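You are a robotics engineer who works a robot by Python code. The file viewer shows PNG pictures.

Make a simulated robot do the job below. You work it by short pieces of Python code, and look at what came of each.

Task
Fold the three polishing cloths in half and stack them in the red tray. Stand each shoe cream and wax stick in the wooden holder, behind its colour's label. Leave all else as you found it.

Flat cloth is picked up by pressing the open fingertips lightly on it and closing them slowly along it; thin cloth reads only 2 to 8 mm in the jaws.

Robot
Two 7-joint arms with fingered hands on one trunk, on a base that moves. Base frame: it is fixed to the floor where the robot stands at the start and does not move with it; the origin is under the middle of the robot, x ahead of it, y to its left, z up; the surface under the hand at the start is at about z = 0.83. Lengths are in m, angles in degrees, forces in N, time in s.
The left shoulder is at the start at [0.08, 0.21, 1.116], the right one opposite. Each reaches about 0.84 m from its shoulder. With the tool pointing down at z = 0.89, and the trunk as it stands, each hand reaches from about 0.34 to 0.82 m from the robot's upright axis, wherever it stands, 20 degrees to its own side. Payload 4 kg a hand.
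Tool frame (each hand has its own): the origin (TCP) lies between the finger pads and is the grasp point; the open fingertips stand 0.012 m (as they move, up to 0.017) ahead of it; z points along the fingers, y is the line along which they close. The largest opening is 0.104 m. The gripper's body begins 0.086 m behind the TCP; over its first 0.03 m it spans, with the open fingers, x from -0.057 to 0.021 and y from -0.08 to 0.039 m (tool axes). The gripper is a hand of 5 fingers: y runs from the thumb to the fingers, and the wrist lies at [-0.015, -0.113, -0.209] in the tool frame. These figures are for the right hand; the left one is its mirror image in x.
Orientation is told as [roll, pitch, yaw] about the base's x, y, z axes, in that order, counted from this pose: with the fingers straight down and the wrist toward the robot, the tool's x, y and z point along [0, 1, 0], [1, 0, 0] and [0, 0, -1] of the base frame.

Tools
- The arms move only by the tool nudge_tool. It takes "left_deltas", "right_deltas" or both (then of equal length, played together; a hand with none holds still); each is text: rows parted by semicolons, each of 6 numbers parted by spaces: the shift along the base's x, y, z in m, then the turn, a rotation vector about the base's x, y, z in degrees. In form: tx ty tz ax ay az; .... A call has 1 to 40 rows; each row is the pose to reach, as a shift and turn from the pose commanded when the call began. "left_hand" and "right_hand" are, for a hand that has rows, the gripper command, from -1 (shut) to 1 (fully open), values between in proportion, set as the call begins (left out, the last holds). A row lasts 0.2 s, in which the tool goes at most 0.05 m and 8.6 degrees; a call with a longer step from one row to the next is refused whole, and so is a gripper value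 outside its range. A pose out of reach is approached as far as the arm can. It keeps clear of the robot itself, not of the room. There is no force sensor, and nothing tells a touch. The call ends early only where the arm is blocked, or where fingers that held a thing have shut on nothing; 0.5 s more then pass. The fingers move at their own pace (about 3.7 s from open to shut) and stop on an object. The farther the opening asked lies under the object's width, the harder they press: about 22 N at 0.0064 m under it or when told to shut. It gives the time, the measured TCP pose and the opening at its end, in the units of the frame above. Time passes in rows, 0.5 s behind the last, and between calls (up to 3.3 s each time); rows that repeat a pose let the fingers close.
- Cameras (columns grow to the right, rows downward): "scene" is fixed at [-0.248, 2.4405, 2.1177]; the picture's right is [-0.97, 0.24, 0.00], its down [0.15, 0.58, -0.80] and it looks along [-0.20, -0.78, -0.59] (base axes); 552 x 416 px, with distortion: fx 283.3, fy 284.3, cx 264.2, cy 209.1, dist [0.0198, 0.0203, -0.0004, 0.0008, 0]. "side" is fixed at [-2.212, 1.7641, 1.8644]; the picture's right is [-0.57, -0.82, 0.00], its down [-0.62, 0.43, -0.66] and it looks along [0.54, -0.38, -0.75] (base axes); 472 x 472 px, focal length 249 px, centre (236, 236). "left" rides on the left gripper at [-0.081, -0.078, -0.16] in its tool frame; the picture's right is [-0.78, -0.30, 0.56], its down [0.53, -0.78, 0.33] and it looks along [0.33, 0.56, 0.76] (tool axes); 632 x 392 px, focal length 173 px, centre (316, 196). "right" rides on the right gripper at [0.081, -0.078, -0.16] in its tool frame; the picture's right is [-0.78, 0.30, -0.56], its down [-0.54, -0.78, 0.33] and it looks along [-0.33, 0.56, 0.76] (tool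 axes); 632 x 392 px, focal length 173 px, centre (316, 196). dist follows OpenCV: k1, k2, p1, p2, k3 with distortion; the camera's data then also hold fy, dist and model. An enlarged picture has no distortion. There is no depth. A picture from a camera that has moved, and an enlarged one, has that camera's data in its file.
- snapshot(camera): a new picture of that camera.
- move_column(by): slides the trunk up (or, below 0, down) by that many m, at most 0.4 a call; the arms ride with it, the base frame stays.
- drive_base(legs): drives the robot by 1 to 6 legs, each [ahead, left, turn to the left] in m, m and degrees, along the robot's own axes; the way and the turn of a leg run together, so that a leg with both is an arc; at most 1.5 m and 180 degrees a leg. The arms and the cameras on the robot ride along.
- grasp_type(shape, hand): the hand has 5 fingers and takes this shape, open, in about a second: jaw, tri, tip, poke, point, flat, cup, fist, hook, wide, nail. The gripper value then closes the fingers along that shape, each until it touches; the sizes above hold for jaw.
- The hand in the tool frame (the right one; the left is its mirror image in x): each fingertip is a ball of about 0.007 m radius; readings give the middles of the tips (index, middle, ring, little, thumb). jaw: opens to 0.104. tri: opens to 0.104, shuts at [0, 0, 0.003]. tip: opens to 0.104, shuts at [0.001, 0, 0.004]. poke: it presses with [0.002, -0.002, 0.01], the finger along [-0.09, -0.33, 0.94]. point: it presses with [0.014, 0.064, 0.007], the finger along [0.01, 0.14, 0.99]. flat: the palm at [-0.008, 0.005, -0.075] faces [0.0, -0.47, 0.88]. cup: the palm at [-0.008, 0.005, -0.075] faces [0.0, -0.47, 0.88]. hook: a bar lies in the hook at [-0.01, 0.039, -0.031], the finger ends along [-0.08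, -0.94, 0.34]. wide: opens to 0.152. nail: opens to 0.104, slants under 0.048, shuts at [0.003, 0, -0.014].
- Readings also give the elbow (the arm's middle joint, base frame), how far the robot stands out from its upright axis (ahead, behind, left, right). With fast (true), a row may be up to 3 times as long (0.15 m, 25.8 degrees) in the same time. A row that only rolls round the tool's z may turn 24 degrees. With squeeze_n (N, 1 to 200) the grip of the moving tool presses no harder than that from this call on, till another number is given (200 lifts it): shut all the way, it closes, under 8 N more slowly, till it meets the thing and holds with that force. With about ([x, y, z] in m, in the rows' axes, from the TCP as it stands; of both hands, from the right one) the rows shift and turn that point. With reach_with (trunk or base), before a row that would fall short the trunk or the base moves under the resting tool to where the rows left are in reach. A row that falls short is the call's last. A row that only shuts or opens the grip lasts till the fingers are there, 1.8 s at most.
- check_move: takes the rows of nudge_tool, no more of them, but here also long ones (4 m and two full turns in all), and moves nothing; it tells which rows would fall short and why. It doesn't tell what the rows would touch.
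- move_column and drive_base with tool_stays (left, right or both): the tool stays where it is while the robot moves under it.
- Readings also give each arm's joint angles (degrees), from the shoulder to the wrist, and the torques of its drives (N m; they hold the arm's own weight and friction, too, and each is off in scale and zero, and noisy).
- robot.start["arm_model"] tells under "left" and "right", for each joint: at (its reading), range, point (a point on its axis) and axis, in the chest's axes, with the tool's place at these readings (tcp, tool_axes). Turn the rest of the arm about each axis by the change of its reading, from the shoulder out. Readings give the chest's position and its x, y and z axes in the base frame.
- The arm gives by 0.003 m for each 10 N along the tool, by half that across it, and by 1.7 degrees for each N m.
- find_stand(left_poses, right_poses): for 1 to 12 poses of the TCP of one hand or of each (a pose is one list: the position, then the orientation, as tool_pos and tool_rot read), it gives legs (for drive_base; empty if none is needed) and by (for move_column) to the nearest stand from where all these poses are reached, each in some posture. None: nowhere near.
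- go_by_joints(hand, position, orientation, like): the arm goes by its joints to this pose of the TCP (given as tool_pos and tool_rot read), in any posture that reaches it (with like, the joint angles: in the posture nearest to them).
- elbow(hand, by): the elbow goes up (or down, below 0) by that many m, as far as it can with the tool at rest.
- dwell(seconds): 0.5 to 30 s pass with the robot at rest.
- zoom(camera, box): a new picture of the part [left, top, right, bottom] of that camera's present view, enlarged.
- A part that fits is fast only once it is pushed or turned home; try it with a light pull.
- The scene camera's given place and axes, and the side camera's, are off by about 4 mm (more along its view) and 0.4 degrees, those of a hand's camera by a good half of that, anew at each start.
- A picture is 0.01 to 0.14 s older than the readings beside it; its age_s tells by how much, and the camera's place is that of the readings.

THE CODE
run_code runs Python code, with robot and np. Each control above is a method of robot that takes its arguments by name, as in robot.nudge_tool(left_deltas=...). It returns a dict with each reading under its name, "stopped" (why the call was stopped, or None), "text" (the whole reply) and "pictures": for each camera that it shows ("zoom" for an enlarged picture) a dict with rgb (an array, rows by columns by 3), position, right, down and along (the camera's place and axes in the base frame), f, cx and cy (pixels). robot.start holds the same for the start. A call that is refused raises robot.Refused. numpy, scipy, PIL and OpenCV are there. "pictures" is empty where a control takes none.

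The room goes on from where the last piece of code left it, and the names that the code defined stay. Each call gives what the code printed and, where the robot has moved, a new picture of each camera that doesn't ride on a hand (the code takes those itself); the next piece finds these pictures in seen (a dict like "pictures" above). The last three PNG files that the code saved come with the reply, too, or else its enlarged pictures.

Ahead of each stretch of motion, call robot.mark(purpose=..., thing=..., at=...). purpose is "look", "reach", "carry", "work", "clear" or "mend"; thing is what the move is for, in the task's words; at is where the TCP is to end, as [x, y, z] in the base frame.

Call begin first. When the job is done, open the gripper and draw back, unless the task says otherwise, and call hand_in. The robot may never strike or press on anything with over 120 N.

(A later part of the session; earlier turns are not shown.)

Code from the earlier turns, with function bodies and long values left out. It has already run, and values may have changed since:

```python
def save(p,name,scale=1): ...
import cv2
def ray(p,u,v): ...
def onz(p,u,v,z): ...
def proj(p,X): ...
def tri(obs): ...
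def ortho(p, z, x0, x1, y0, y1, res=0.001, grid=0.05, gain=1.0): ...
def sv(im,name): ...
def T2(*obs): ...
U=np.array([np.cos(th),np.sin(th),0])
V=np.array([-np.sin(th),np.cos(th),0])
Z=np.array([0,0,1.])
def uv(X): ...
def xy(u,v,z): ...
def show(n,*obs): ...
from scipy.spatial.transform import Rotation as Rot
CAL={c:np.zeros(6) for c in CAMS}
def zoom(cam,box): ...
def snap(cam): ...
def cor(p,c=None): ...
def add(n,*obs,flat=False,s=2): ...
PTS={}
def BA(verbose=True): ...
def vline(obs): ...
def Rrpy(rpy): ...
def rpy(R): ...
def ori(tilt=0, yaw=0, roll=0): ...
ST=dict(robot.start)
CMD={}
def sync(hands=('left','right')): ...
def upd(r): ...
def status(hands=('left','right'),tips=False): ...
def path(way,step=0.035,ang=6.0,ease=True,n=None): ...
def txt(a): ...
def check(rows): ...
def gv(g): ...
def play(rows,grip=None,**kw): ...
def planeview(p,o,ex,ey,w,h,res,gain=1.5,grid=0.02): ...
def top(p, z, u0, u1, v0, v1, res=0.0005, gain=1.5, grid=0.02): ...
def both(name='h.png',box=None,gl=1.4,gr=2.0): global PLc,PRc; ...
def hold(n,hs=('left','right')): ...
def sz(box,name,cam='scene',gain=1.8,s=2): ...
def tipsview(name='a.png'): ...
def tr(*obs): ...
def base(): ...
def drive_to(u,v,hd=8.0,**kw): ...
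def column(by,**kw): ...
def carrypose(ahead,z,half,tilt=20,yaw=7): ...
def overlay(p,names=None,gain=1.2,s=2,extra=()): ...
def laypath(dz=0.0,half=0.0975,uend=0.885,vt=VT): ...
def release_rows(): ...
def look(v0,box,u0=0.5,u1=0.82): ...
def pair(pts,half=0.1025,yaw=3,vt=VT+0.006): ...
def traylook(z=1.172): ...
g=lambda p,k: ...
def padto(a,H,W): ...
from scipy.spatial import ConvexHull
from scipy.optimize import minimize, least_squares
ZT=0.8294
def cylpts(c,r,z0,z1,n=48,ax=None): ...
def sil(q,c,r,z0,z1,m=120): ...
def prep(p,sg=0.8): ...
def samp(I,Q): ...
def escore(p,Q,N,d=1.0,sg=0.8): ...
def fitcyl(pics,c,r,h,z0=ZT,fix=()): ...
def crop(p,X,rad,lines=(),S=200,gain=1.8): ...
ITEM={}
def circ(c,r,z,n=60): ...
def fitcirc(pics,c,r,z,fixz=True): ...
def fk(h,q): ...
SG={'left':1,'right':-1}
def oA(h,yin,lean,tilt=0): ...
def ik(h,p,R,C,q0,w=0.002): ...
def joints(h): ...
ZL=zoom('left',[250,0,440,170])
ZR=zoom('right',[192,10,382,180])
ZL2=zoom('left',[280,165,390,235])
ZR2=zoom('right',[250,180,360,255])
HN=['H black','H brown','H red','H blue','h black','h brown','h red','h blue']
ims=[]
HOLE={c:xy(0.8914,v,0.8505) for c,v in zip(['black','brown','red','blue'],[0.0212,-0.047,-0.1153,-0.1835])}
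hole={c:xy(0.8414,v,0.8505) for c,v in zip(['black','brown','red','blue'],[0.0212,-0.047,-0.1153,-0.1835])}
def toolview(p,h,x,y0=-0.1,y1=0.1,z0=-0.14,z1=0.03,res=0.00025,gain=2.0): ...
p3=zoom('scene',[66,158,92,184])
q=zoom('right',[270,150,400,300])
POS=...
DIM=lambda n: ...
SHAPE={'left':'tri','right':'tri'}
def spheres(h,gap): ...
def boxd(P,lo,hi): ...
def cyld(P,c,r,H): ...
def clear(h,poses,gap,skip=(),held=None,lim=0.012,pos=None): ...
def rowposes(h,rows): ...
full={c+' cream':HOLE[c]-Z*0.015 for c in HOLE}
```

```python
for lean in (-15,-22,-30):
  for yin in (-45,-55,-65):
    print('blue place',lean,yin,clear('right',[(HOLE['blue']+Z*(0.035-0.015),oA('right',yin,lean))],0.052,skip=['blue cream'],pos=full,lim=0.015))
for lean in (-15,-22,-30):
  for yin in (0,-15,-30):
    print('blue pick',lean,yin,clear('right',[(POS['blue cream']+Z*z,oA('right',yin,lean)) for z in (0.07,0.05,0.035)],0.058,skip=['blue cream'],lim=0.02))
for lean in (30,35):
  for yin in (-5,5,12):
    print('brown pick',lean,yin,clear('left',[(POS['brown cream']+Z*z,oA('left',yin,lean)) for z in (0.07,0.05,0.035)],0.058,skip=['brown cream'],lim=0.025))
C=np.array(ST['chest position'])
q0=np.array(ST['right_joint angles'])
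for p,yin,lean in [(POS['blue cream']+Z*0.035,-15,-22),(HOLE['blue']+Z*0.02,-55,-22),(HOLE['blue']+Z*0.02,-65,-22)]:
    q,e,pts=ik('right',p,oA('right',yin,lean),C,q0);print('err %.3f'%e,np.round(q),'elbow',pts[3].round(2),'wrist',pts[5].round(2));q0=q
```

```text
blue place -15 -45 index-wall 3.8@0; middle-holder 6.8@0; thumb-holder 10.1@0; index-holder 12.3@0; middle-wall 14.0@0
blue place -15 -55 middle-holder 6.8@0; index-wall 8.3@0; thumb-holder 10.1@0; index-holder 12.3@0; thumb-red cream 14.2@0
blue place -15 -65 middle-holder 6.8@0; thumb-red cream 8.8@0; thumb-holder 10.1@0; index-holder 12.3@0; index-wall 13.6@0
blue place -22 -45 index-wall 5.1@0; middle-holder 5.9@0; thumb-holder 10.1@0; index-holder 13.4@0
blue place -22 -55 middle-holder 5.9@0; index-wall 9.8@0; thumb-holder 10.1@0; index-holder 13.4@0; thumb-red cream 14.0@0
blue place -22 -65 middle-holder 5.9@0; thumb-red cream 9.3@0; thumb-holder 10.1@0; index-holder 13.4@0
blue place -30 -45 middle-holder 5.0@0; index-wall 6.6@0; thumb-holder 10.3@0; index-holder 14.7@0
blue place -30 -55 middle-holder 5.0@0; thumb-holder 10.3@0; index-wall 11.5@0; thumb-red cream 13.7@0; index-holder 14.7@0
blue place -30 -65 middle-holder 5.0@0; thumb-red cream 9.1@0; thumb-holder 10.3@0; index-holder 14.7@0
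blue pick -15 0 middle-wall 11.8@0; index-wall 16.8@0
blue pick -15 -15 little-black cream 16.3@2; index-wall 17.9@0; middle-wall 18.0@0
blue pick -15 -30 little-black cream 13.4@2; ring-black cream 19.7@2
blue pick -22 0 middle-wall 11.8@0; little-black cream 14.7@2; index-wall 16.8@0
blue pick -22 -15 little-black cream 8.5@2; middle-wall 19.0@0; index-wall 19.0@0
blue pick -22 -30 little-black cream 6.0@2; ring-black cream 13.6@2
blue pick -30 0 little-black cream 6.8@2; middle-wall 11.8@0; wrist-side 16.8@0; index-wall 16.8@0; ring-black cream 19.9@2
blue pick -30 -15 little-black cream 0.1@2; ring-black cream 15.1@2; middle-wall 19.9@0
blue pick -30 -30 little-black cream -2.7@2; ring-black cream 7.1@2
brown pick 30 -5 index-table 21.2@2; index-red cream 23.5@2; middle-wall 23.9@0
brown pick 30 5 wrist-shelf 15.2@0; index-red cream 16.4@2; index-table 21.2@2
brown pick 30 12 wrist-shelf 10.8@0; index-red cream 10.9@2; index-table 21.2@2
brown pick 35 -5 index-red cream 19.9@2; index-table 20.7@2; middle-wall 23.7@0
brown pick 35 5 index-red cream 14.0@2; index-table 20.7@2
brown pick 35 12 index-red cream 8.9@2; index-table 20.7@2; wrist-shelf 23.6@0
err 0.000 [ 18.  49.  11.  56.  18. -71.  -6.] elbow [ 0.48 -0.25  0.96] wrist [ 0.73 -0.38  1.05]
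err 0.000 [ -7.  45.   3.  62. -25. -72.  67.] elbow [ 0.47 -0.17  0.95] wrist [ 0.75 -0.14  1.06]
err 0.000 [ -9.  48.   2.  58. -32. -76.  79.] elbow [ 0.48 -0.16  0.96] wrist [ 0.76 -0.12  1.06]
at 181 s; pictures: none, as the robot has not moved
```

```python
way={'left':[(xy(0.755,0.165,0.925),oA('left',22,32)),(xy(0.82,0.177,0.905),oA('left',9,33)),(POS['brown cream']+Z*0.068,oA('left',5,33))],
     'right':[(xy(0.755,-0.335,0.945),oA('right',22,29)),(xy(0.82,-0.39,0.912),oA('right',17,28)),(POS['black cream']+Z*0.068,oA('right',15,28))]}
rows=path(way,step=[0.035,0.03,0.022]);print(len(rows['left']));r=check(rows)
for h in rows: print(h,clear(h,rowposes(h,rows),0.062,lim=0.02),'|',clear(h,rowposes(h,rows)[:5],0.104,lim=0.02))
```

```text
10
every row is in reach
left fingertips at the last pose, as now bent (base frame): [[0.878, 0.296, 0.89], [0.877, 0.311, 0.899], [0.812, 0.29, 0.955], [0.811, 0.297, 0.965], [0.761, 0.297, 0.895]]
right fingertips at the last pose, as now bent (base frame): [[0.951, -0.26, 0.89], [0.962, -0.272, 0.898], [0.895, -0.285, 0.958], [0.897, -0.292, 0.968], [0.849, -0.31, 0.896]]
left index-brown cream 13.5@7; thumb-brown cream 19.9@9 | free
right index-black cream 16.4@8; thumb-black cream 19.9@9 | free
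at 181 s; pictures: scene, side
```

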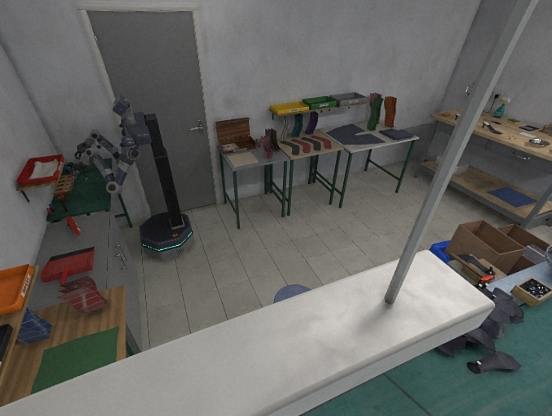

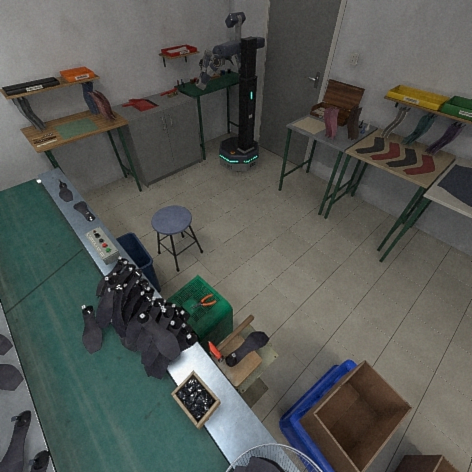

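```python
fl=lambda p:list(map(float,p))
robot.mark(purpose='reach',thing='brown shoe cream',at=fl(POS['brown cream']+Z*0.035))
play(rows,{'left':0.060,'right':0.060});status(tips=True)
def near(h,X,rad=0.06):
    p=snap(h);q=cor(p);c=proj(q,X);w=rad*q['f']/((X-q['position'])@q['along'])
    return zoom(h,[int(max(0,c[0]-w*1.6)),int(max(0,c[1]-w)),int(min(632,c[0]+w*1.6)),int(min(392,c[1]+w))])
def measure(h,n,S=420):
    r0,H=DIM(n);p=near(h,POS[n]+Z*H*0.6);x=fitcyl([p],POS[n],r0,H,fix=(3,))
    print(n,uv([*x[:2],0]),'r %.4f'%x[2],'shift mm',np.round((uv([*x[:2],0])-uv(POS[n]))[:2]*1000,1))
    X=np.r_[x[:2],ZT]
    return X,crop(p,X+Z*H*0.6,0.05,[sil(cor(p),x[:2],x[2],ZT,ZT+H,80)[0]],S=S,gain=1.8 if h=='left' else 2.3),p
XL,i1,pl=measure('left','brown cream');XR,i2,pr=measure('right','black cream');sv(np.hstack([i1,i2]),'a.png')
q=zoom('right',[270,150,400,300]);sv(toolview(q,'right',0.018,gain=2.5),'b.png')
sz([30,150,100,215],'c.png');
```

```text
t 184.5 stopped None base [0.1892, 0.0402, 8.1] uv [0.193  0.0135] chest z 1.1714 out [0.73, 0.27, 0.33, 0.46]
  left uvz [0.8527 0.1812 0.8974] cmd [0.853  0.1808 0.8974] rot [32.9, -0.1, 2.9] gap 0.06 elbow [0.5098 0.2788 0.992 ] q [7.9, 55.8, -50.0, 65.7, -3.2, -84.6, 18.0]
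    tips [[-0.009, 0.0369, 0.0037], [0.0094, 0.0364, 0.0035], [0.0252, -0.0071, -0.0542], [0.036, -0.0078, -0.062], [0.0004, -0.0377, 0.0034]]
    tip low z [0.8825 0.8926 0.9496 0.962  0.8877] tq [0.35, 12.42, 2.56, 3.47, -0.74, 0.26, 0.05]
  right uvz [ 0.855  -0.4088  0.8972] cmd [ 0.8538 -0.4105  0.8974] rot [-28.1, 0.0, 23.1] gap 0.0594 elbow [ 0.4645 -0.2733  0.954 ] q [23.2, 47.5, -5.0, 65.9, 4.9, -67.9, -42.7]
    tips [[0.0074, 0.0365, 0.0044], [-0.0086, 0.0373, 0.0042], [-0.0245, -0.0074, -0.0543], [-0.036, -0.0081, -0.0622], [0.0001, -0.0372, 0.0031]]
    tip low z [0.8828 0.8905 0.9496 0.962  0.8874] tq [-0.5, 14.69, -0.27, 5.09, 0.0, 1.07, 0.12]
brown cream [0.8512 0.1823 0.    ] r 0.0231 shift mm [-1.8  1.5]
black cream [ 0.8535 -0.4107  0.    ] r 0.0231 shift mm [-0.3 -0.2]
at 185 s; pictures: scene, side, a.png, b.png, c.png
```

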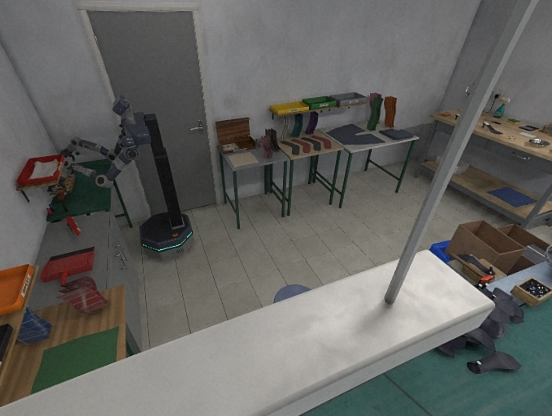

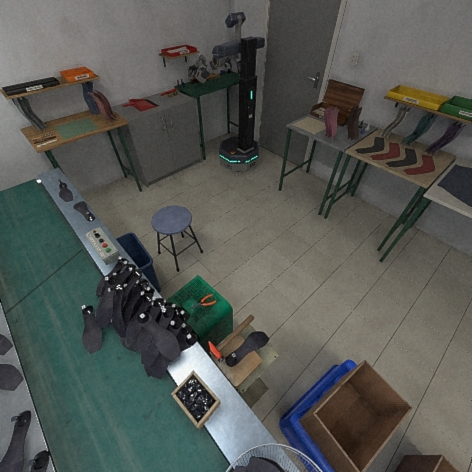

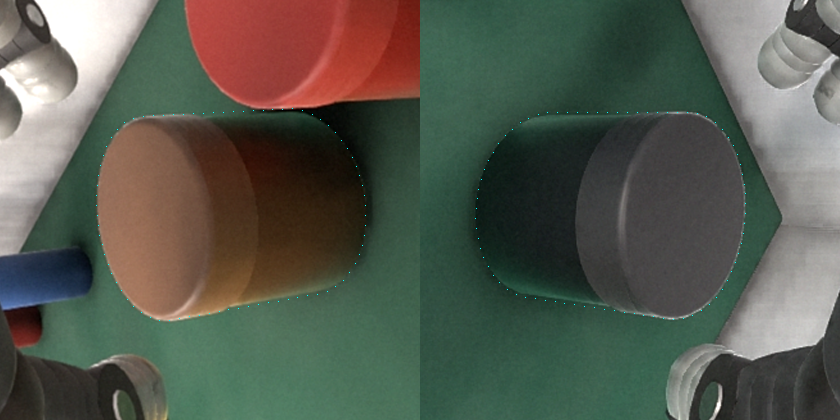

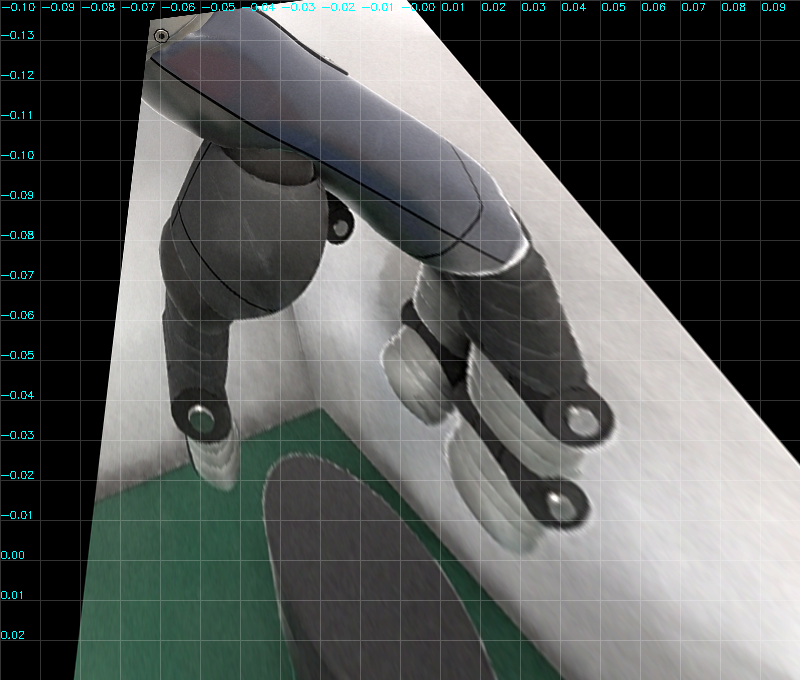

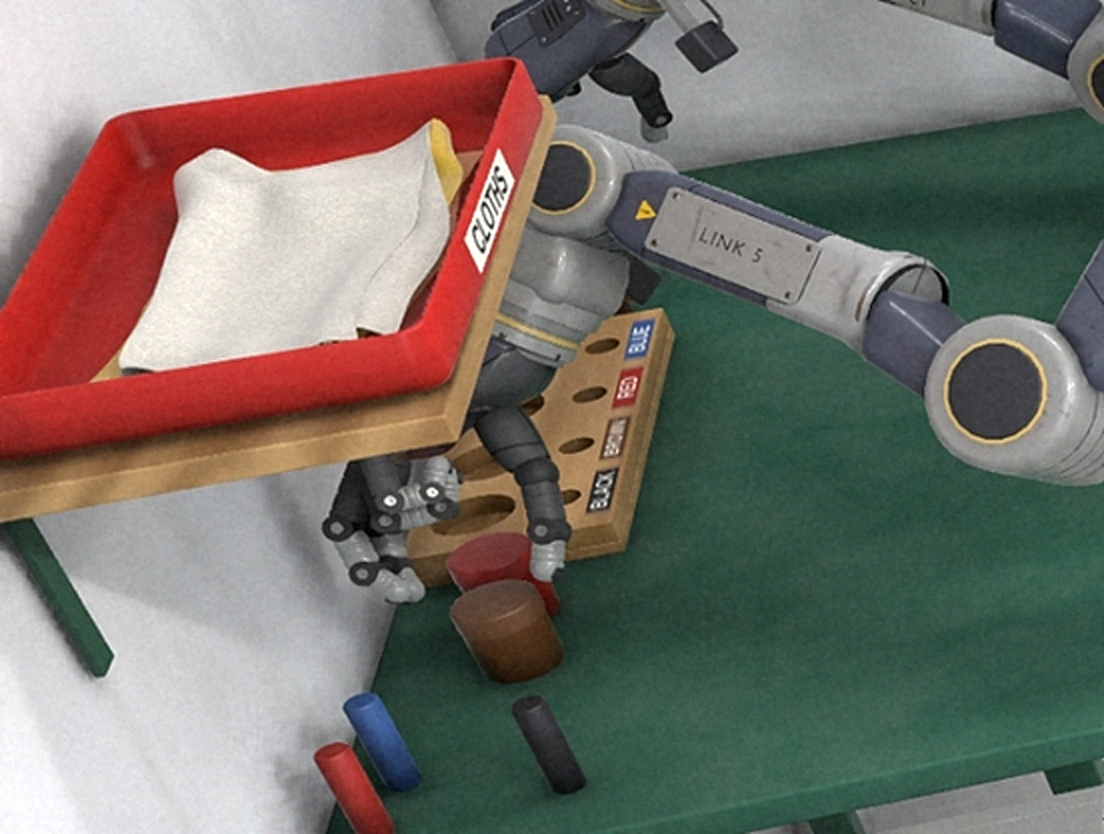

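```python
def tipcirc(h,p):
    q=cor(p);P=np.array(ST[h+'_tool_pos']);R=Rrpy(ST[h+'_tool_rot']);L=[]
    for i in (0,1,4):
        c=P+R@np.array(ST[h+'_fingertips'][i]);d=c-q['position'];d/=np.linalg.norm(d);e1=np.cross(d,Z);e1/=np.linalg.norm(e1);e2=np.cross(d,e1)
        a=np.linspace(0,2*np.pi,30,endpoint=False)[:,None];L.append(c+0.007*(np.cos(a)*e1+np.sin(a)*e2))
    return L
ims=[]
for h,p,X in (('left',pl,XL),('right',pr,XR)):
    ims.append(crop(p,X+Z*0.045,0.06,tipcirc(h,p)+[circ(X,0.022,ZT),circ(X,0.0227,ZT+0.033),circ(X,0.022,ZT+0.044)],S=700,gain=1.8 if h=='left' else 2.3))
sv(np.hstack(ims),'a.png');print(CAL)
```

```text
{'scene': array([-0.0051,  0.0018,  0.0005, -0.0004,  0.0017, -0.0031]), 'side': array([0.0001, 0.0015, 0.0005, 0.0003, 0.0005, 0.0043]), 'left': array([-0.0053, -0.0011, -0.0024, -0.0003, -0.001 , -0.0033]), 'right': array([-0.0003,  0.0004, -0.0004, -0.0006,  0.0006, -0.0008])}
at 185 s; pictures: a.png
```

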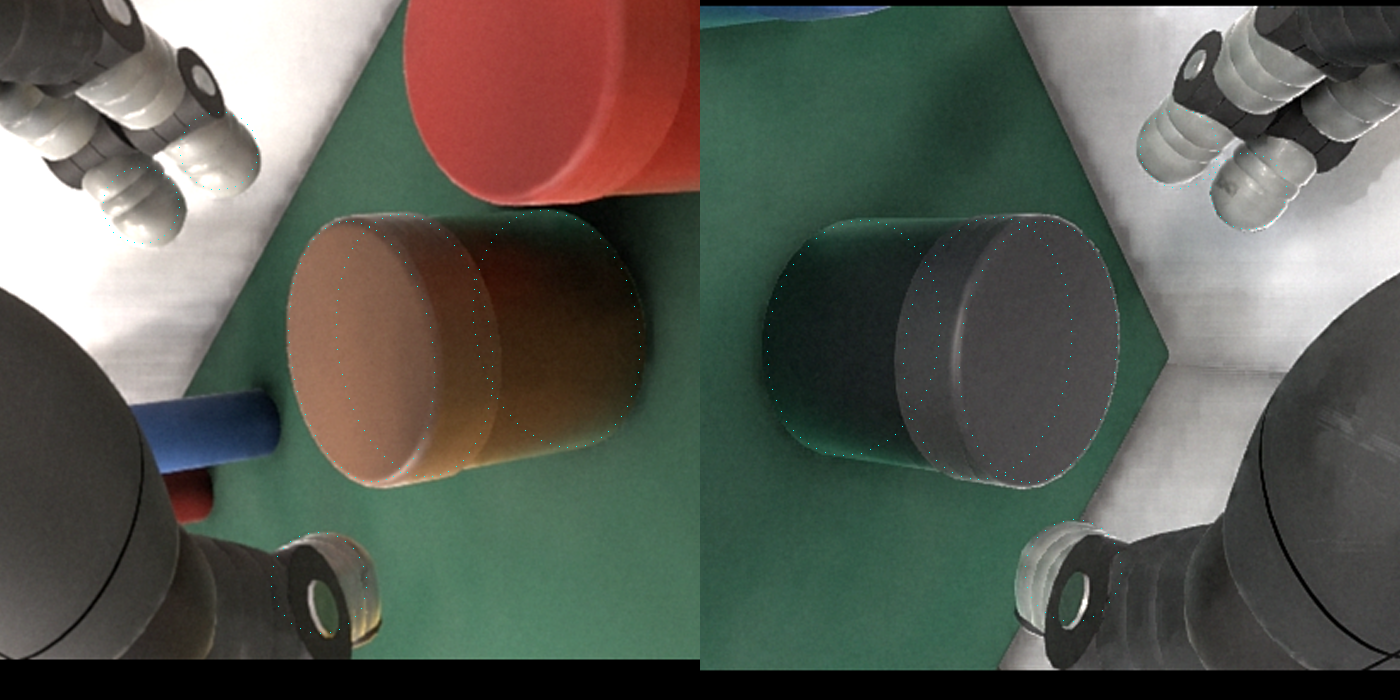

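```python
G=np.array([0,0,0.0035])
def meas(h): return np.array(ST[h+'_tool_pos'],float),Rrpy(ST[h+'_tool_rot'])
def tcp_for(X,R): return X-R@G
def descend(h,n,hg,steps=(0.25,0.6,0.86,1.0)):
    P,R=meas(h);d=tcp_for(POS[n]+Z*hg,R)-P
    return {h:np.array([np.r_[d[:2]*min(1,s*2.5),d[2]*s,0,0,0] for s in steps])}
POS['brown cream']=XL;POS['black cream']=XR
rows=descend('left','brown cream',0.0325);print(clear('left',rowposes('left',rows),0.06))
play(rows);play(hold(4,['left']),{'left':0},squeeze_n=12);status(['left'],True)
def inhand(h,n,S=600):
    P,R=meas(h);p=near(h,P-Z*0.015);return p
p=inhand('left','brown cream')
sv(crop(p,POS['brown cream']+Z*0.03,0.06,tipcirc('left',p)+[circ(XL,0.022,ZT),circ(XL,0.022,ZT+0.044)],S=700),'a.png')
```

```text
thumb-brown cream 7.5@2; middle-brown cream 8.8@2; index-brown cream 8.9@1
t 188.0 stopped None base [0.1892, 0.0402, 8.1] uv [0.193  0.0135] chest z 1.1714 out [0.73, 0.27, 0.33, 0.46]
  left uvz [0.8513 0.1802 0.8645] cmd [0.8513 0.18   0.8648] rot [32.9, -0.1, 2.9] gap 0.0372 elbow [0.5004 0.2771 0.98  ] q [7.8, 52.8, -51.0, 63.7, -5.2, -81.0, 20.3]
    tips [[-0.0091, 0.0248, 0.0038], [0.009, 0.0243, 0.0032], [0.0246, -0.0075, -0.0632], [0.0361, -0.0075, -0.0686], [0.0003, -0.028, 0.0025]]
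    tip low z [0.8494 0.8597 0.9239 0.9347 0.8555] tq [-0.09, 12.58, 2.26, 3.73, -0.73, 0.16, 0.04]
at 188 s; pictures: scene, side, a.png
```

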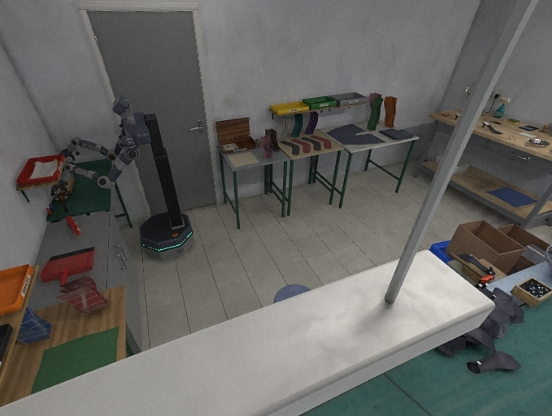

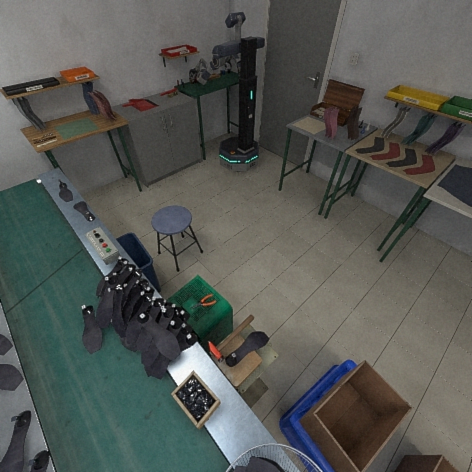

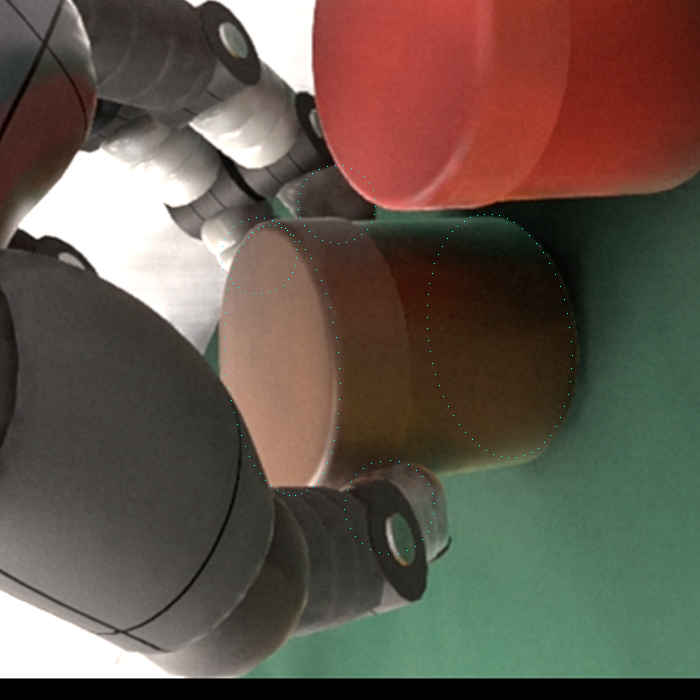

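```python
OFF={}
def setoff(h,B):
    P,R=meas(h);OFF[h]=R.T@(B-P)
def pose_for(h,B,R): return (B-R@OFF[h],R)
setoff('left',POS['brown cream'])
h='left';B=POS['brown cream']
way={h:[pose_for(h,B+Z*0.012,oA(h,5,33)),pose_for(h,xy(0.825,0.172,ZT+0.036),oA(h,12,33)),pose_for(h,xy(0.805,0.10,ZT+0.055),oA(h,32,33)),pose_for(h,xy(0.845,-0.015,ZT+0.048),oA(h,60,33)),pose_for(h,HOLE['brown']+Z*0.018,oA(h,70,33)),pose_for(h,HOLE['brown']+Z*0.006,oA(h,70,33))]}
rows=path(way,step=[0.012,0.025,0.04,0.04,0.03,0.012],ang=7);print(len(rows[h]));r=check(rows)
print(clear(h,rowposes(h,rows),0.04,held=('brown cream',OFF[h]),lim=0.025))
```

```text
14
every row is in reach
left fingertips at the last pose, as now bent (base frame): [[0.895, 0.052, 0.883], [0.908, 0.06, 0.893], [0.873, 0.077, 0.958], [0.877, 0.081, 0.969], [0.876, 0.103, 0.889]]
held-table 5.8@0; held-holder 6.0@13; held-red cream 12.5@4; index-red cream 13.6@0; little-wall 14.0@12; middle-wall 21.7@12; ring-wall 22.6@12; held-wall 23.1@12
at 188 s; pictures: scene, side
```

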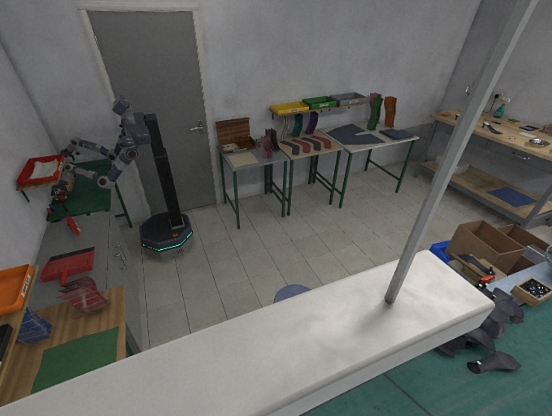

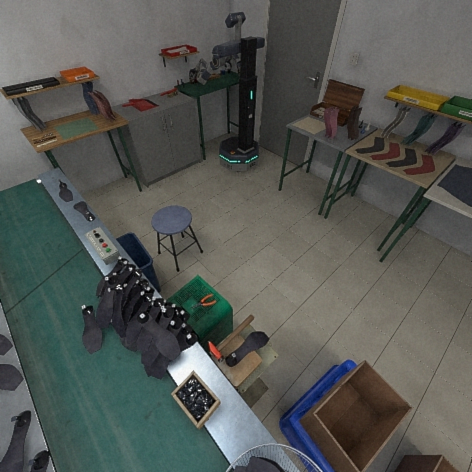

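```python
robot.mark(purpose='carry',thing='brown shoe cream',at=fl(pose_for(h,HOLE['brown']-Z*0.015,oA(h,70,33))[0]))
play(rows);status(['left'],True)
P,R=meas(h);Bp=P+R@OFF[h];print('bottom predicted',uv(Bp))
p=near(h,Bp+Z*0.015);ps=zoom('scene',[48,172,74,198])
L=[circ(Bp,0.022,Bp[2]),circ(Bp,0.022,Bp[2]+0.044),circ(HOLE['brown'],0.0235,0.8505)]
sv(np.hstack([crop(p,Bp+Z*0.015,0.05,L,S=700),crop(ps,Bp+Z*0.015,0.05,L,S=700)]),'a.png')
```

```text
t 191.8 stopped None base [0.1892, 0.0402, 8.1] uv [0.193  0.0135] chest z 1.1711 out [0.73, 0.27, 0.28, 0.46]
  left uvz [ 0.8896 -0.0475  0.8912] cmd [ 0.8895 -0.048   0.8916] rot [33.1, 0.2, -62.0] gap 0.0369 elbow [0.5359 0.2286 1.026 ] q [-3.8, 63.4, -52.0, 49.3, 38.6, -49.5, -38.7]
    tips [[-0.0091, 0.0248, 0.0038], [0.009, 0.0243, 0.0032], [0.0252, -0.0047, -0.0648], [0.0365, -0.0057, -0.0698], [0.0003, -0.028, 0.0025]]
    tip low z [0.876  0.8863 0.9523 0.9626 0.8824] tq [0.51, 14.13, 3.19, 4.13, -0.15, 0.75, 0.0]
bottom predicted [ 0.8915 -0.0463  0.8561]
at 192 s; pictures: scene, side, a.png
```

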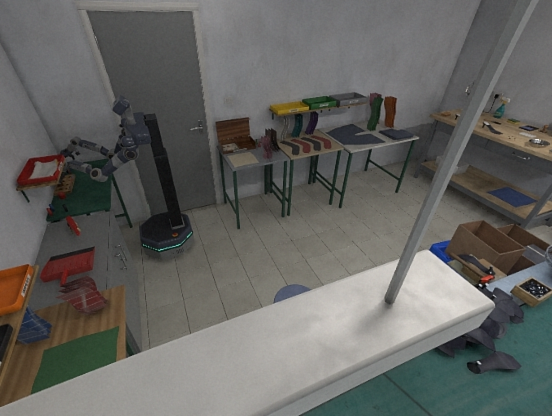

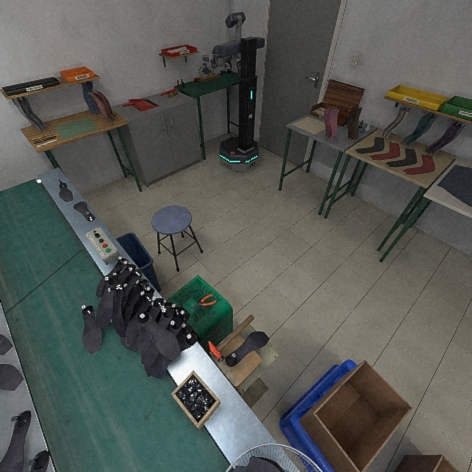

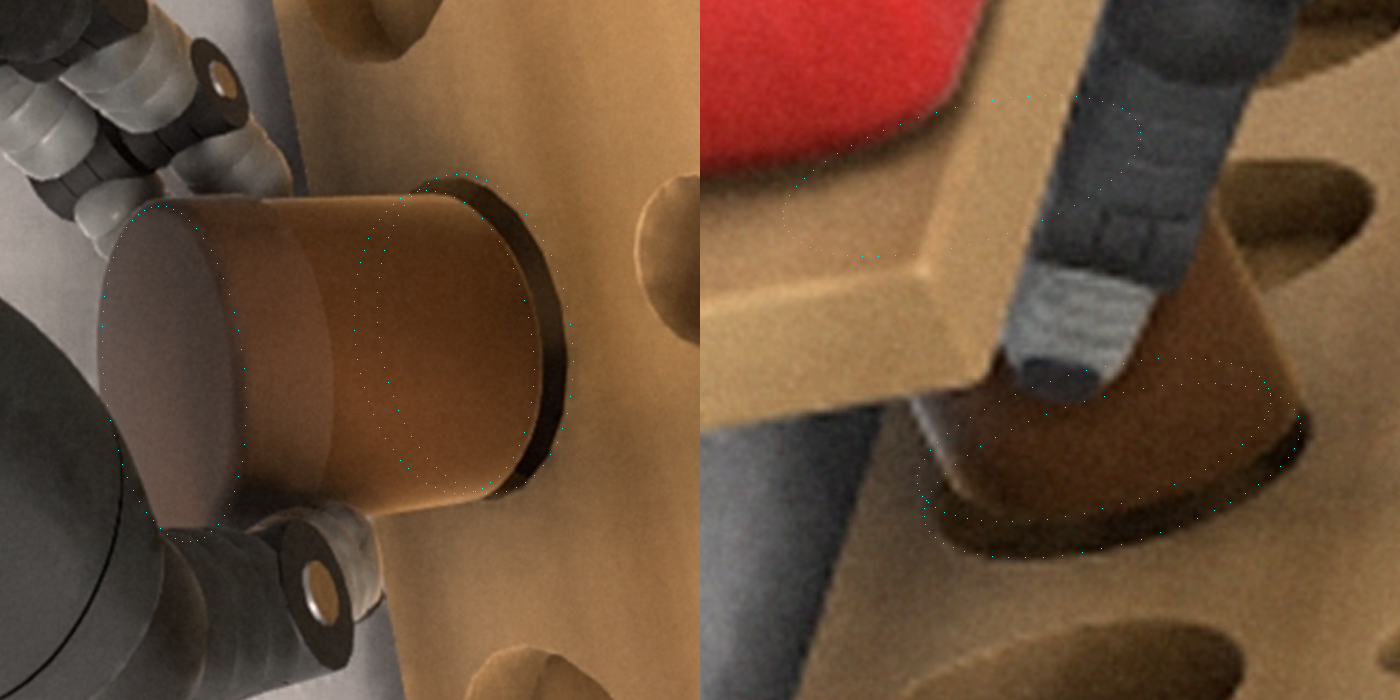

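```python
def axis_of(t): 
    a=Z+U*t[0]+V*t[1];return a/np.linalg.norm(a)
def ring3(c,ax,r,n=48):
    e1=np.cross(ax,V);e1/=np.linalg.norm(e1);e2=np.cross(ax,e1);a=np.linspace(0,2*np.pi,n,endpoint=False)[:,None]
    return c+r*(np.cos(a)*e1+np.sin(a)*e2)
def hullpts(q,X,m):
    P=proj(q,X);H=P[ConvexHull(P).vertices];H=np.vstack([H,H[:1]])
    s=np.r_[0,np.cumsum(np.linalg.norm(np.diff(H,axis=0),axis=1))];tt=np.linspace(0,s[-1],m,endpoint=False)
    return np.c_[np.interp(tt,s,H[:,0]),np.interp(tt,s,H[:,1])]
def nrm(Q):
    T=np.roll(Q,-1,0)-np.roll(Q,1,0);T/=np.linalg.norm(T,axis=1)[:,None]+1e-9;return np.c_[T[:,1],-T[:,0]]
def inside(Q,H,mar=0):
    H=H.astype(np.float32);return np.array([cv2.pointPolygonTest(H,(float(a),float(b)),True)>-mar for a,b in Q])
def objcurves(q,n,B,ax):
    if 'stick' in n:
        Q=hullpts(q,np.vstack([ring3(B+ax*z,ax,r) for z,r in ((0,0.0075),(0.0006,RS),(0.0564,RS),(0.057,0.0075))]),140);return Q,nrm(Q),Q
    Q1=hullpts(q,np.vstack([ring3(B+ax*z,ax,r) for z,r in ((0,0.0212),(0.001,0.022),(0.033,0.022))]),140)
    Q2=hullpts(q,np.vstack([ring3(B+ax*z,ax,r) for z,r in ((0.033,0.0229),(0.043,0.0229),(0.044,0.022))]),120)
    k=~inside(Q1,Q2,1.0)
    return np.vstack([Q1[k],Q2]),np.vstack([nrm(Q1)[k],nrm(Q2)]),hullpts(q,np.vstack([ring3(B,ax,0.022),ring3(B+ax*0.044,ax,0.023)]),60)
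RS=0.008
def escore2(p,Q,N,d,sg,w=None):
    I=prep(p,sg);H,W=I.shape[:2];ok=(Q[:,0]>3)&(Q[:,1]>3)&(Q[:,0]<W-3)&(Q[:,1]<H-3)
    e=np.sqrt(np.linalg.norm(samp(I,Q+N*d)-samp(I,Q-N*d),axis=1)+0.05)*ok
    return e.mean() if w is None else (e*w).sum()/max(w.sum(),1)
def shifted(p,s):
    q=dict(cor(p));q['cx']=q['cx']+s[0];q['cy']=q['cy']+s[1];return q
def rims(q,skip=()):
    Qs=[];Ns=[]
    for D,r,k in ((HOLE,0.0235,'cream'),(hole,0.010,'stick')):
        for c,X in D.items():
            Q=proj(q,circ(X,r,0.8505,80 if r>0.02 else 50));Qs.append(Q);Ns.append(nrm(Q))
    return np.vstack(Qs),np.vstack(Ns)
def camshift(p,occ,rng=0.003):
    q=cor(p);Q,N=rims(q);H,W=p['rgb'].shape[:2];pm=q['f']/((HOLE['brown']-q['position'])@q['along'])*0.001 if p['cam'] in('scene','side') else q['f']/0.19*0.001
    k=(Q[:,0]>10)&(Q[:,1]>10)&(Q[:,0]<W-10)&(Q[:,1]<H-10)
    for Hh in occ: k&=~inside(Q,Hh,pm*1.0)
    Q,N=Q[k],N[k];sg=max(0.8,round(pm*0.2,1));gr=np.linspace(-rng,rng,13)*1000*pm
    s=max(((a,b) for a in gr for b in gr),key=lambda s:escore2(p,Q+s,N,sg*1.6,sg*1.6))
    s=minimize(lambda s:-escore2(p,Q+s,N,sg*1.2,sg),s,method='Nelder-Mead',options=dict(initial_simplex=np.array(s)+np.array([[0,0],[1,0],[0,1]])*pm*0.3,xatol=0.05)).x
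    return s,Q+s,pm
def handmask(h,q,Q):
    # points of the outline that the thumb or the shelf hide
    P,R=meas(h);nm,A=spheres(h,ST[h+'_finger_gap']);k=np.ones(len(Q),bool)
    for n_,a in zip(nm,A):
        if n_=='thumb':
            c=P+R@a[:3];d=(c-q['position'])@q['along']
            if d>0.02: k&=np.linalg.norm(Q-proj(q,c),axis=1)>(a[3]+0.001)*q['f']/d
    return k
def shelfhull(q):
    return hullpts(q,np.array([xy(u,v,z) for u in (0.724,0.935) for v in (0.125,0.503) for z in (1.143,1.158)]),400)
def align(h,n,T,pics,B0=None,S=620,name='a.png',sz_=0.0007,st=0.04):
    P,R=meas(h);B0=P+R@OFF[h] if B0 is None else B0;qs=[];info=[]
    for p in pics:
        q=cor(p);occ=[objcurves(q,n,B0,Z)[2]]+[objcurves(q,m,POS[m],Z)[2] for m in POS if m!=n and abs(POS[m]@V+0.08)<0.3 and (POS[m]-q['position'])@q['along']>0.05]
        if p['cam']=='scene': occ.append(shelfhull(q))
        s,Qr,pm=camshift(p,occ);q=shifted(p,s);qs.append(q);info.append((Qr,pm));print(p['cam'],'shift mm',np.round(s/pm,2),end='; ')
    def pose(x): return B0+(U*x[0]+V*x[1]+Z*x[2])*1e-3,axis_of(x[3:]*0.02)
    def masks(x):
        B,ax=pose(x);out=[]
        for p,q in zip(pics,qs):
            Q=objcurves(q,n,B,ax)[0];out.append(None)
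        return out
    SHh=[shelfhull(q) if p['cam']=='scene' else None for p,q in zip(pics,qs)]
    def f(x,k):
        B,ax=pose(x);tot=0
        for p,q,(Qr,pm) in zip(pics,qs,info):
            Q,N,_=objcurves(q,n,B,ax);sg=max(0.8,round(pm*0.15*k,1));tot+=escore2(p,Q,N,sg*1.2,sg,handmask(h,q,Q)*1.0)
        return -tot+0.002*(x[2]*1e-3/sz_)**2*0.25+0.002*np.sum((x[3:]*0.02/st)**2)
    best=None
    for x0 in ([0,0,0,0,0],[-2,0,0,0,0],[2,0,0,0,0]):
        x=np.array(x0,float)
        for k in (3,1):
            s=minimize(f,x,args=(k,),method='Nelder-Mead',options=dict(initial_simplex=np.vstack([x,x+np.eye(5)*(1.0 if k>1 else 0.4)]),xatol=0.05,fatol=1e-4,maxfev=350));x=s.x
        if best is None or s.fun<best[0]: best=(s.fun,x)
    x=best[1];B,ax=pose(x)
    print('\nfit mm',np.round(x[:3],2),'tilt deg (top toward u, v)',np.round(np.degrees(x[3:]*0.02),1),'bottom - hole mm',np.round((uv(B)-uv(T))*1000,1))
    ims=[crop(p,B+Z*0.018,0.045,[objcurves(q,n,B,ax)[0],Qr],S=S,gain=2.0) for p,q,(Qr,pm) in zip(pics,qs,info)]
    sv(np.hstack(ims),name);return B,ax
import time;t0=time.time()
B,ax=align('left','brown cream',HOLE['brown'],[p,ps]);print(time.time()-t0)
```

```text
left shift mm [-0.84  0.54]; scene shift mm [1.47 0.15]; 
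fit mm [-2.52  0.63 -0.66] tilt deg (top toward u, v) [-2.  -0.8] bottom - hole mm [-2.4  1.3  5. ]
4.738427400588989
at 192 s; pictures: a.png
```

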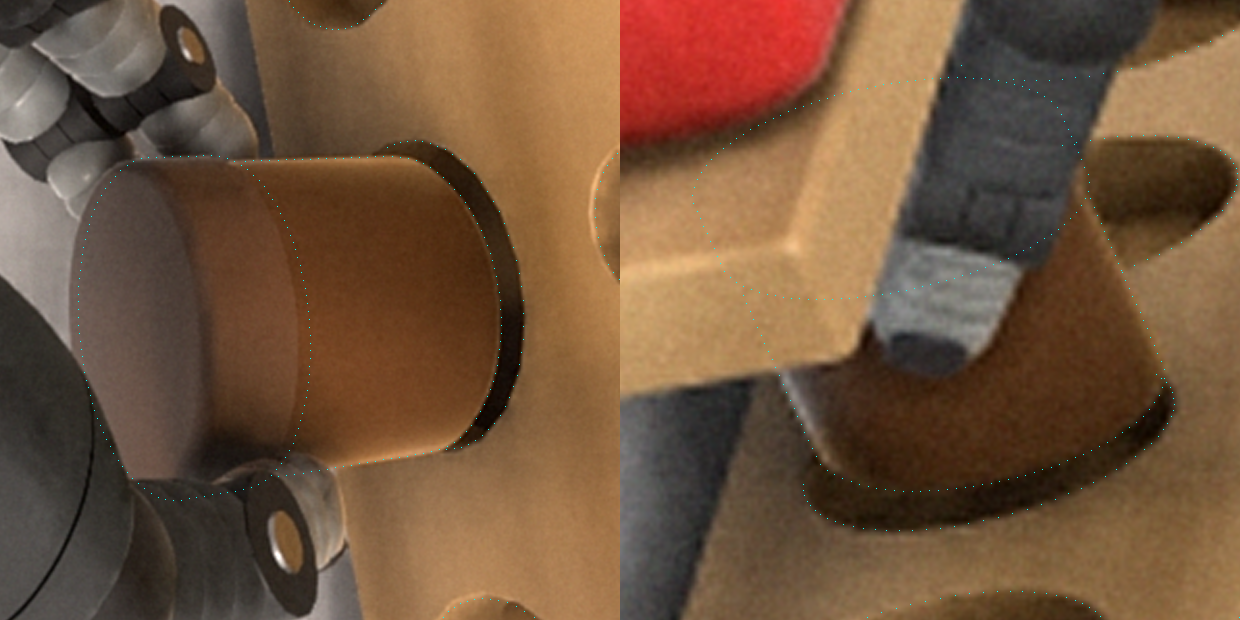

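```python
d=U*0.0026-V*0.0013
rows={'left':np.array([np.r_[d*a-Z*b,0,0,0] for a,b in [(0.8,0.0005),(1,0.002),(1,0.004),(1,0.007),(1,0.009)]])}
P0,_=meas('left');play(rows);status(['left'],True);P1,R1=meas('left');print('moved',np.round((uv(P1)-uv(P0))*1000,1))
Bp=B+P1-P0
p=near(h,Bp+Z*0.015);ps=zoom('scene',[48,172,74,198])
L=[circ(Bp,0.0229,Bp[2]+0.033),circ(Bp,0.022,Bp[2]+0.044)]
sv(np.hstack([crop(p,Bp+Z*0.02,0.05,L,S=650),crop(ps,Bp+Z*0.02,0.05,[],S=650)]),'a.png')
```

```text
t 193.2 stopped None base [0.1892, 0.0402, 8.1] uv [0.193  0.0135] chest z 1.1711 out [0.73, 0.27, 0.28, 0.46]
  left uvz [ 0.8925 -0.0482  0.8822] cmd [ 0.8921 -0.0493  0.8826] rot [33.1, 0.2, -62.0] gap 0.0369 elbow [0.5356 0.2257 1.024 ] q [-4.5, 63.1, -51.8, 47.4, 38.8, -47.9, -39.5]
    tips [[-0.0091, 0.0248, 0.0038], [0.009, 0.0243, 0.0032], [0.0252, -0.0047, -0.0648], [0.0365, -0.0057, -0.0698], [0.0003, -0.028, 0.0025]]
    tip low z [0.867  0.8773 0.9433 0.9536 0.8734] tq [0.3, 13.91, 2.64, 4.05, -0.18, 0.91, 0.05]
moved [ 2.9 -0.7 -9. ]
at 193 s; pictures: scene, side, a.png
```

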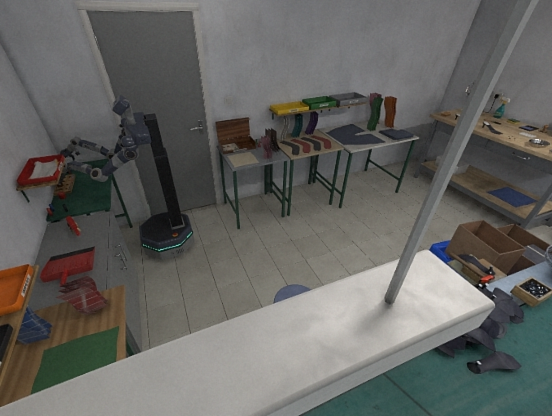

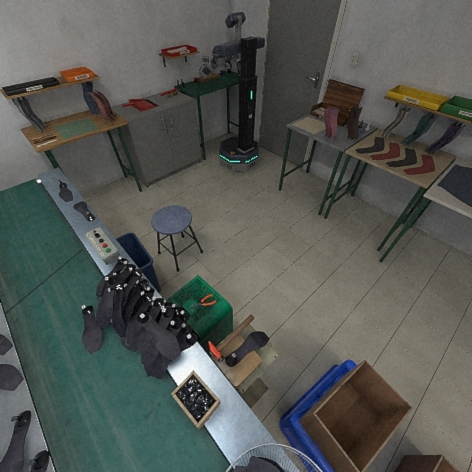

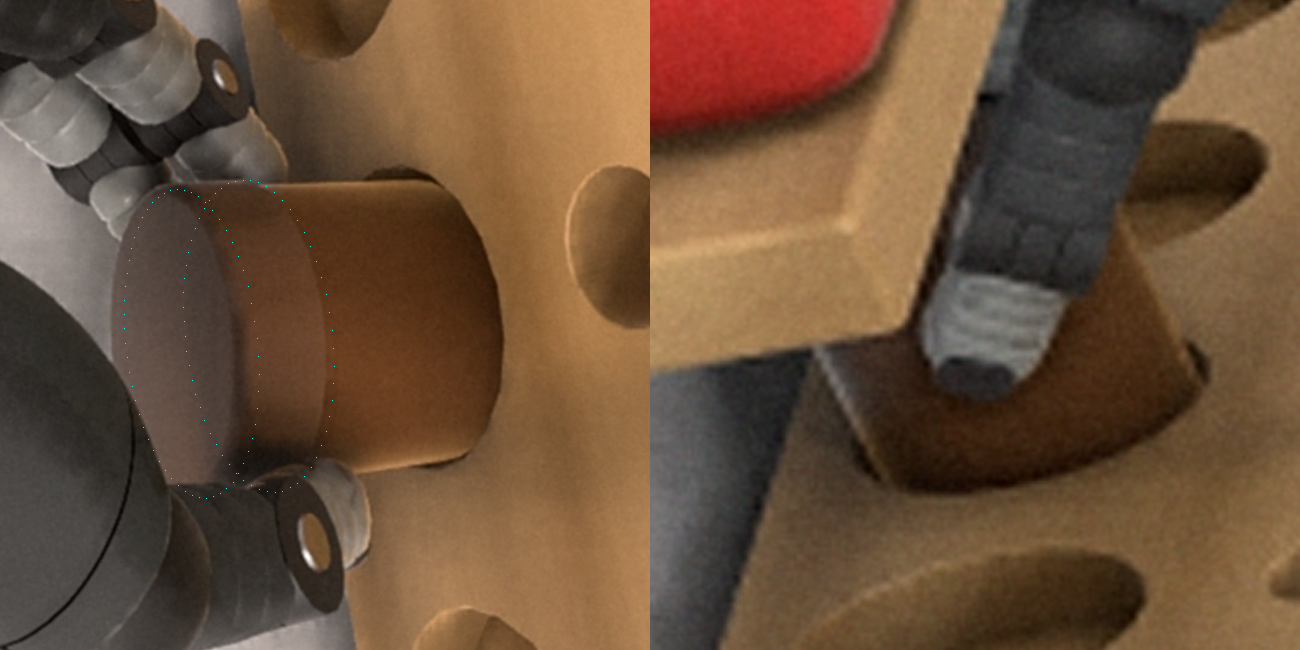

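```python
d=-U*0.0005-V*0.0005
rows={'left':np.array([np.r_[d*a-Z*b,0,0,0] for a,b in [(0.5,0.0045),(1,0.009),(1,0.0116)]])}
play(rows);status(['left'])
POS['brown cream']=HOLE['brown']-Z*0.015
def leave(h,way,step,wait=3,ang=7):
    rows=path({h:way},step=step,ang=ang)
    return {h:np.vstack([np.zeros((wait,6)),rows[h]])}
P,R=CMD[h]
rows=leave(h,[(P+Z*0.03-U*0.002,R),(xy(0.868,0.02,0.912),oA(h,55,33)),(tcp_for(POS['red cream']+Z*0.065,oA(h,38,33)),oA(h,38,33))],[0.018,0.035,0.035])
print(len(rows[h]),clear(h,rowposes(h,rows),0.058,lim=0.02))
print('red pick',clear(h,[(tcp_for(POS['red cream']+Z*0.0325,oA(h,38,33)),oA(h,38,33))],0.058,lim=0.02))
r=check(rows)
if abs(meas(h)[0][2]-P[2])<0.002 and 'every row' in r['text']:
    robot.mark(purpose='reach',thing='red shoe cream',at=fl(POS['red cream']+Z*0.035))
    play(rows,{h:0.058});status([h])
    X,i1,pl=measure(h,'red cream',S=600);ps=zoom('scene',[42,160,88,205])
    sv(np.hstack([i1,crop(ps,POS['brown cream']+Z*0.03,0.07,[objcurves(cor(ps),'brown cream',POS['brown cream']-U*0.0015,Z)[0]],S=600)]),'a.png')
```

```text
t 194.1 stopped None base [0.1892, 0.0402, 8.1] uv [0.193  0.0135] chest z 1.1712 out [0.73, 0.27, 0.28, 0.46]
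  left uvz [ 0.8918 -0.0486  0.8729] cmd [ 0.8916 -0.0498  0.871 ] rot [33.2, 0.1, -62.0] gap 0.0366 elbow [0.5334 0.224  1.021 ] q [-4.7, 62.2, -51.9, 46.6, 38.4, -46.5, -39.7]
12 thumb-brown cream 4.0@3; index-holder 6.4@0; index-brown cream 10.0@0; middle-brown cream 10.5@0; thumb-holder 10.8@0; little-wall 11.9@0; middle-holder 15.0@0; index-red cream 15.2@11; middle-wall 16.5@0; thumb-red cream 18.7@11; wrist-shelf 19.9@10
red pick thumb-red cream 6.8@0; index-red cream 7.6@0; middle-red cream 7.6@0; index-holder 15.5@0
every row is in reach
left fingertips at the last pose, as now bent (base frame): [[0.856, 0.22, 0.889], [0.863, 0.234, 0.899], [0.826, 0.228, 0.965], [0.829, 0.235, 0.976], [0.814, 0.253, 0.895]]
t 197.9 stopped None base [0.1892, 0.0402, 8.1] uv [0.193  0.0135] chest z 1.172 out [0.73, 0.27, 0.36, 0.46]
  left uvz [0.862  0.1191 0.8971] cmd [0.8619 0.118  0.8973] rot [33.1, -0.1, -30.0] gap 0.0585 elbow [0.4968 0.3018 0.984 ] q [13.8, 53.6, -54.1, 73.1, 13.1, -67.6, -7.7]
red cream [0.8629 0.1208 0.    ] r 0.0227 shift mm [-0.2  1.3]
at 198 s; pictures: scene, side, a.png
```

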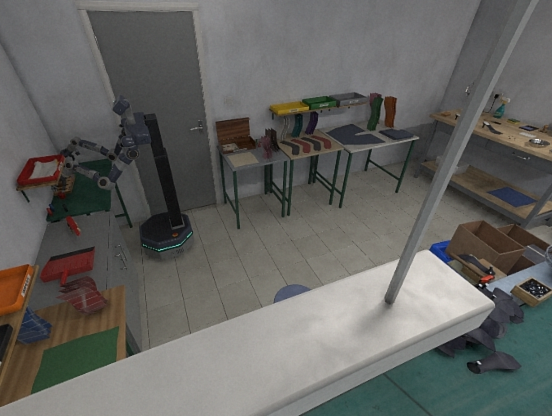

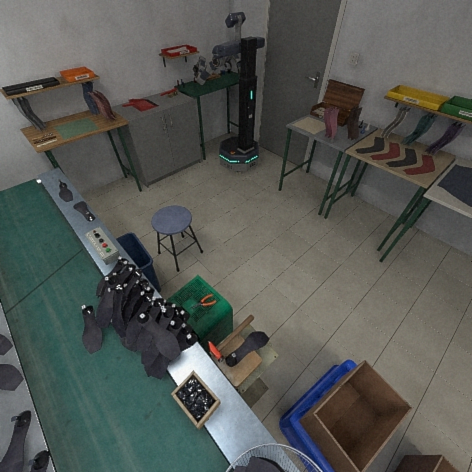

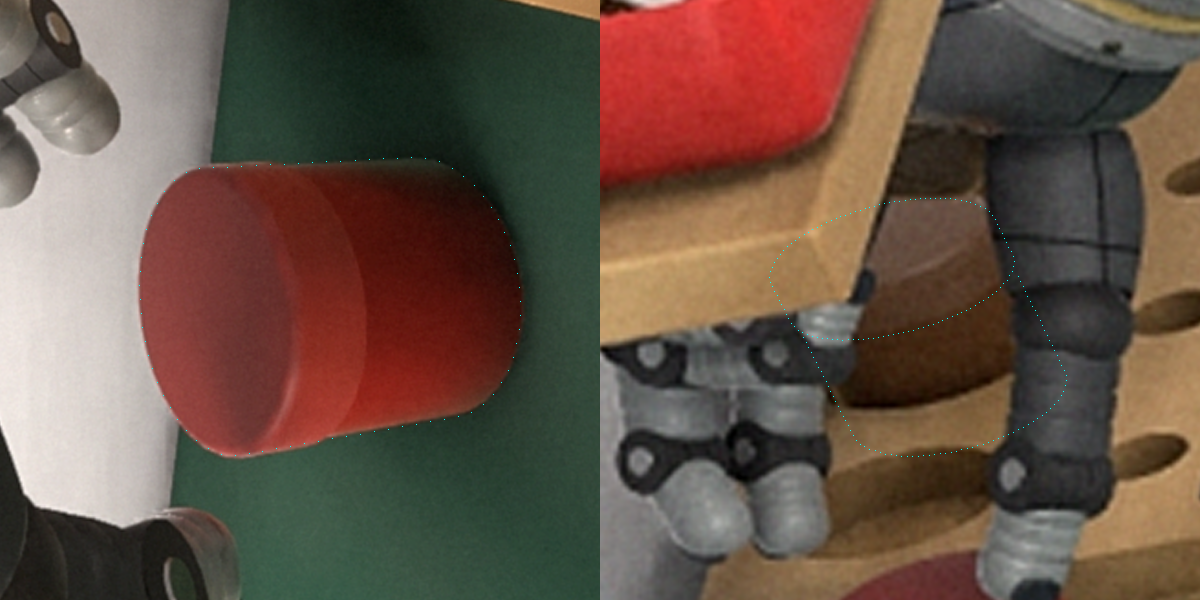

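```python
POS['red cream']=X
def grab(h,n,hg,sq=12,k=4):
    rows=descend(h,n,hg);print('descent:',clear(h,rowposes(h,rows),ST[h+'_finger_gap']))
    play(rows);play(hold(k,[h]),{h:0},squeeze_n=sq);status([h],True);setoff(h,POS[n])
grab('left','red cream',0.0325)
h='left';B=POS['red cream'];T=HOLE['red']+U*0.002-V*0.001
way={h:[pose_for(h,B+Z*0.014,oA(h,38,33)),pose_for(h,xy(0.842,0.10,ZT+0.038),oA(h,42,33)),pose_for(h,xy(0.825,0.0,ZT+0.058),oA(h,54,33)),pose_for(h,xy(0.85,-0.105,ZT+0.052),oA(h,66,33)),pose_for(h,T+Z*0.018,oA(h,68,33)),pose_for(h,T+Z*0.006,oA(h,68,33))]}
rows=path(way,step=[0.012,0.025,0.045,0.045,0.028,0.012],ang=7);print(len(rows[h]));r=check(rows)
print(clear(h,rowposes(h,rows),0.04,held=('red cream',OFF[h]),lim=0.025))
p=inhand('left','red cream')
sv(crop(p,B+Z*0.03,0.06,tipcirc('left',p)+[objcurves(cor(p),'red cream',B,Z)[0]],S=700),'a.png')
```

```text
descent: thumb-red cream 6.4@2; middle-red cream 8.3@2; index-red cream 8.6@1
t 201.2 stopped None base [0.1892, 0.0402, 8.1] uv [0.193  0.0135] chest z 1.172 out [0.73, 0.27, 0.35, 0.46]
  left uvz [0.8616 0.1194 0.865 ] cmd [0.8617 0.1182 0.8651] rot [33.1, -0.1, -30.0] gap 0.0363 elbow [0.4865 0.3002 0.972 ] q [14.0, 50.4, -55.0, 71.0, 10.6, -63.3, -6.9]
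    tips [[-0.0091, 0.025, 0.0046], [0.0099, 0.0235, 0.0041], [0.0256, -0.0066, -0.0631], [0.0365, -0.0073, -0.0692], [0.0002, -0.0284, 0.003]]
    tip low z [0.8492 0.86   0.9248 0.9359 0.8555] tq [0.37, 11.7, 2.99, 4.1, -0.53, 0.42, 0.01]
13
every row is in reach
left fingertips at the last pose, as now bent (base frame): [[0.907, -0.015, 0.884], [0.92, -0.007, 0.893], [0.884, 0.008, 0.959], [0.89, 0.012, 0.969], [0.887, 0.034, 0.889]]
held-table 4.8@0; held-holder 6.0@12; little-wall 11.0@10; thumb-brown cream 16.8@12; middle-wall 18.7@10; ring-wall 19.3@10; held-wall 21.1@10; held-brown cream 22.1@7; index-holder 23.1@0
at 201 s; pictures: scene, side, a.png
```

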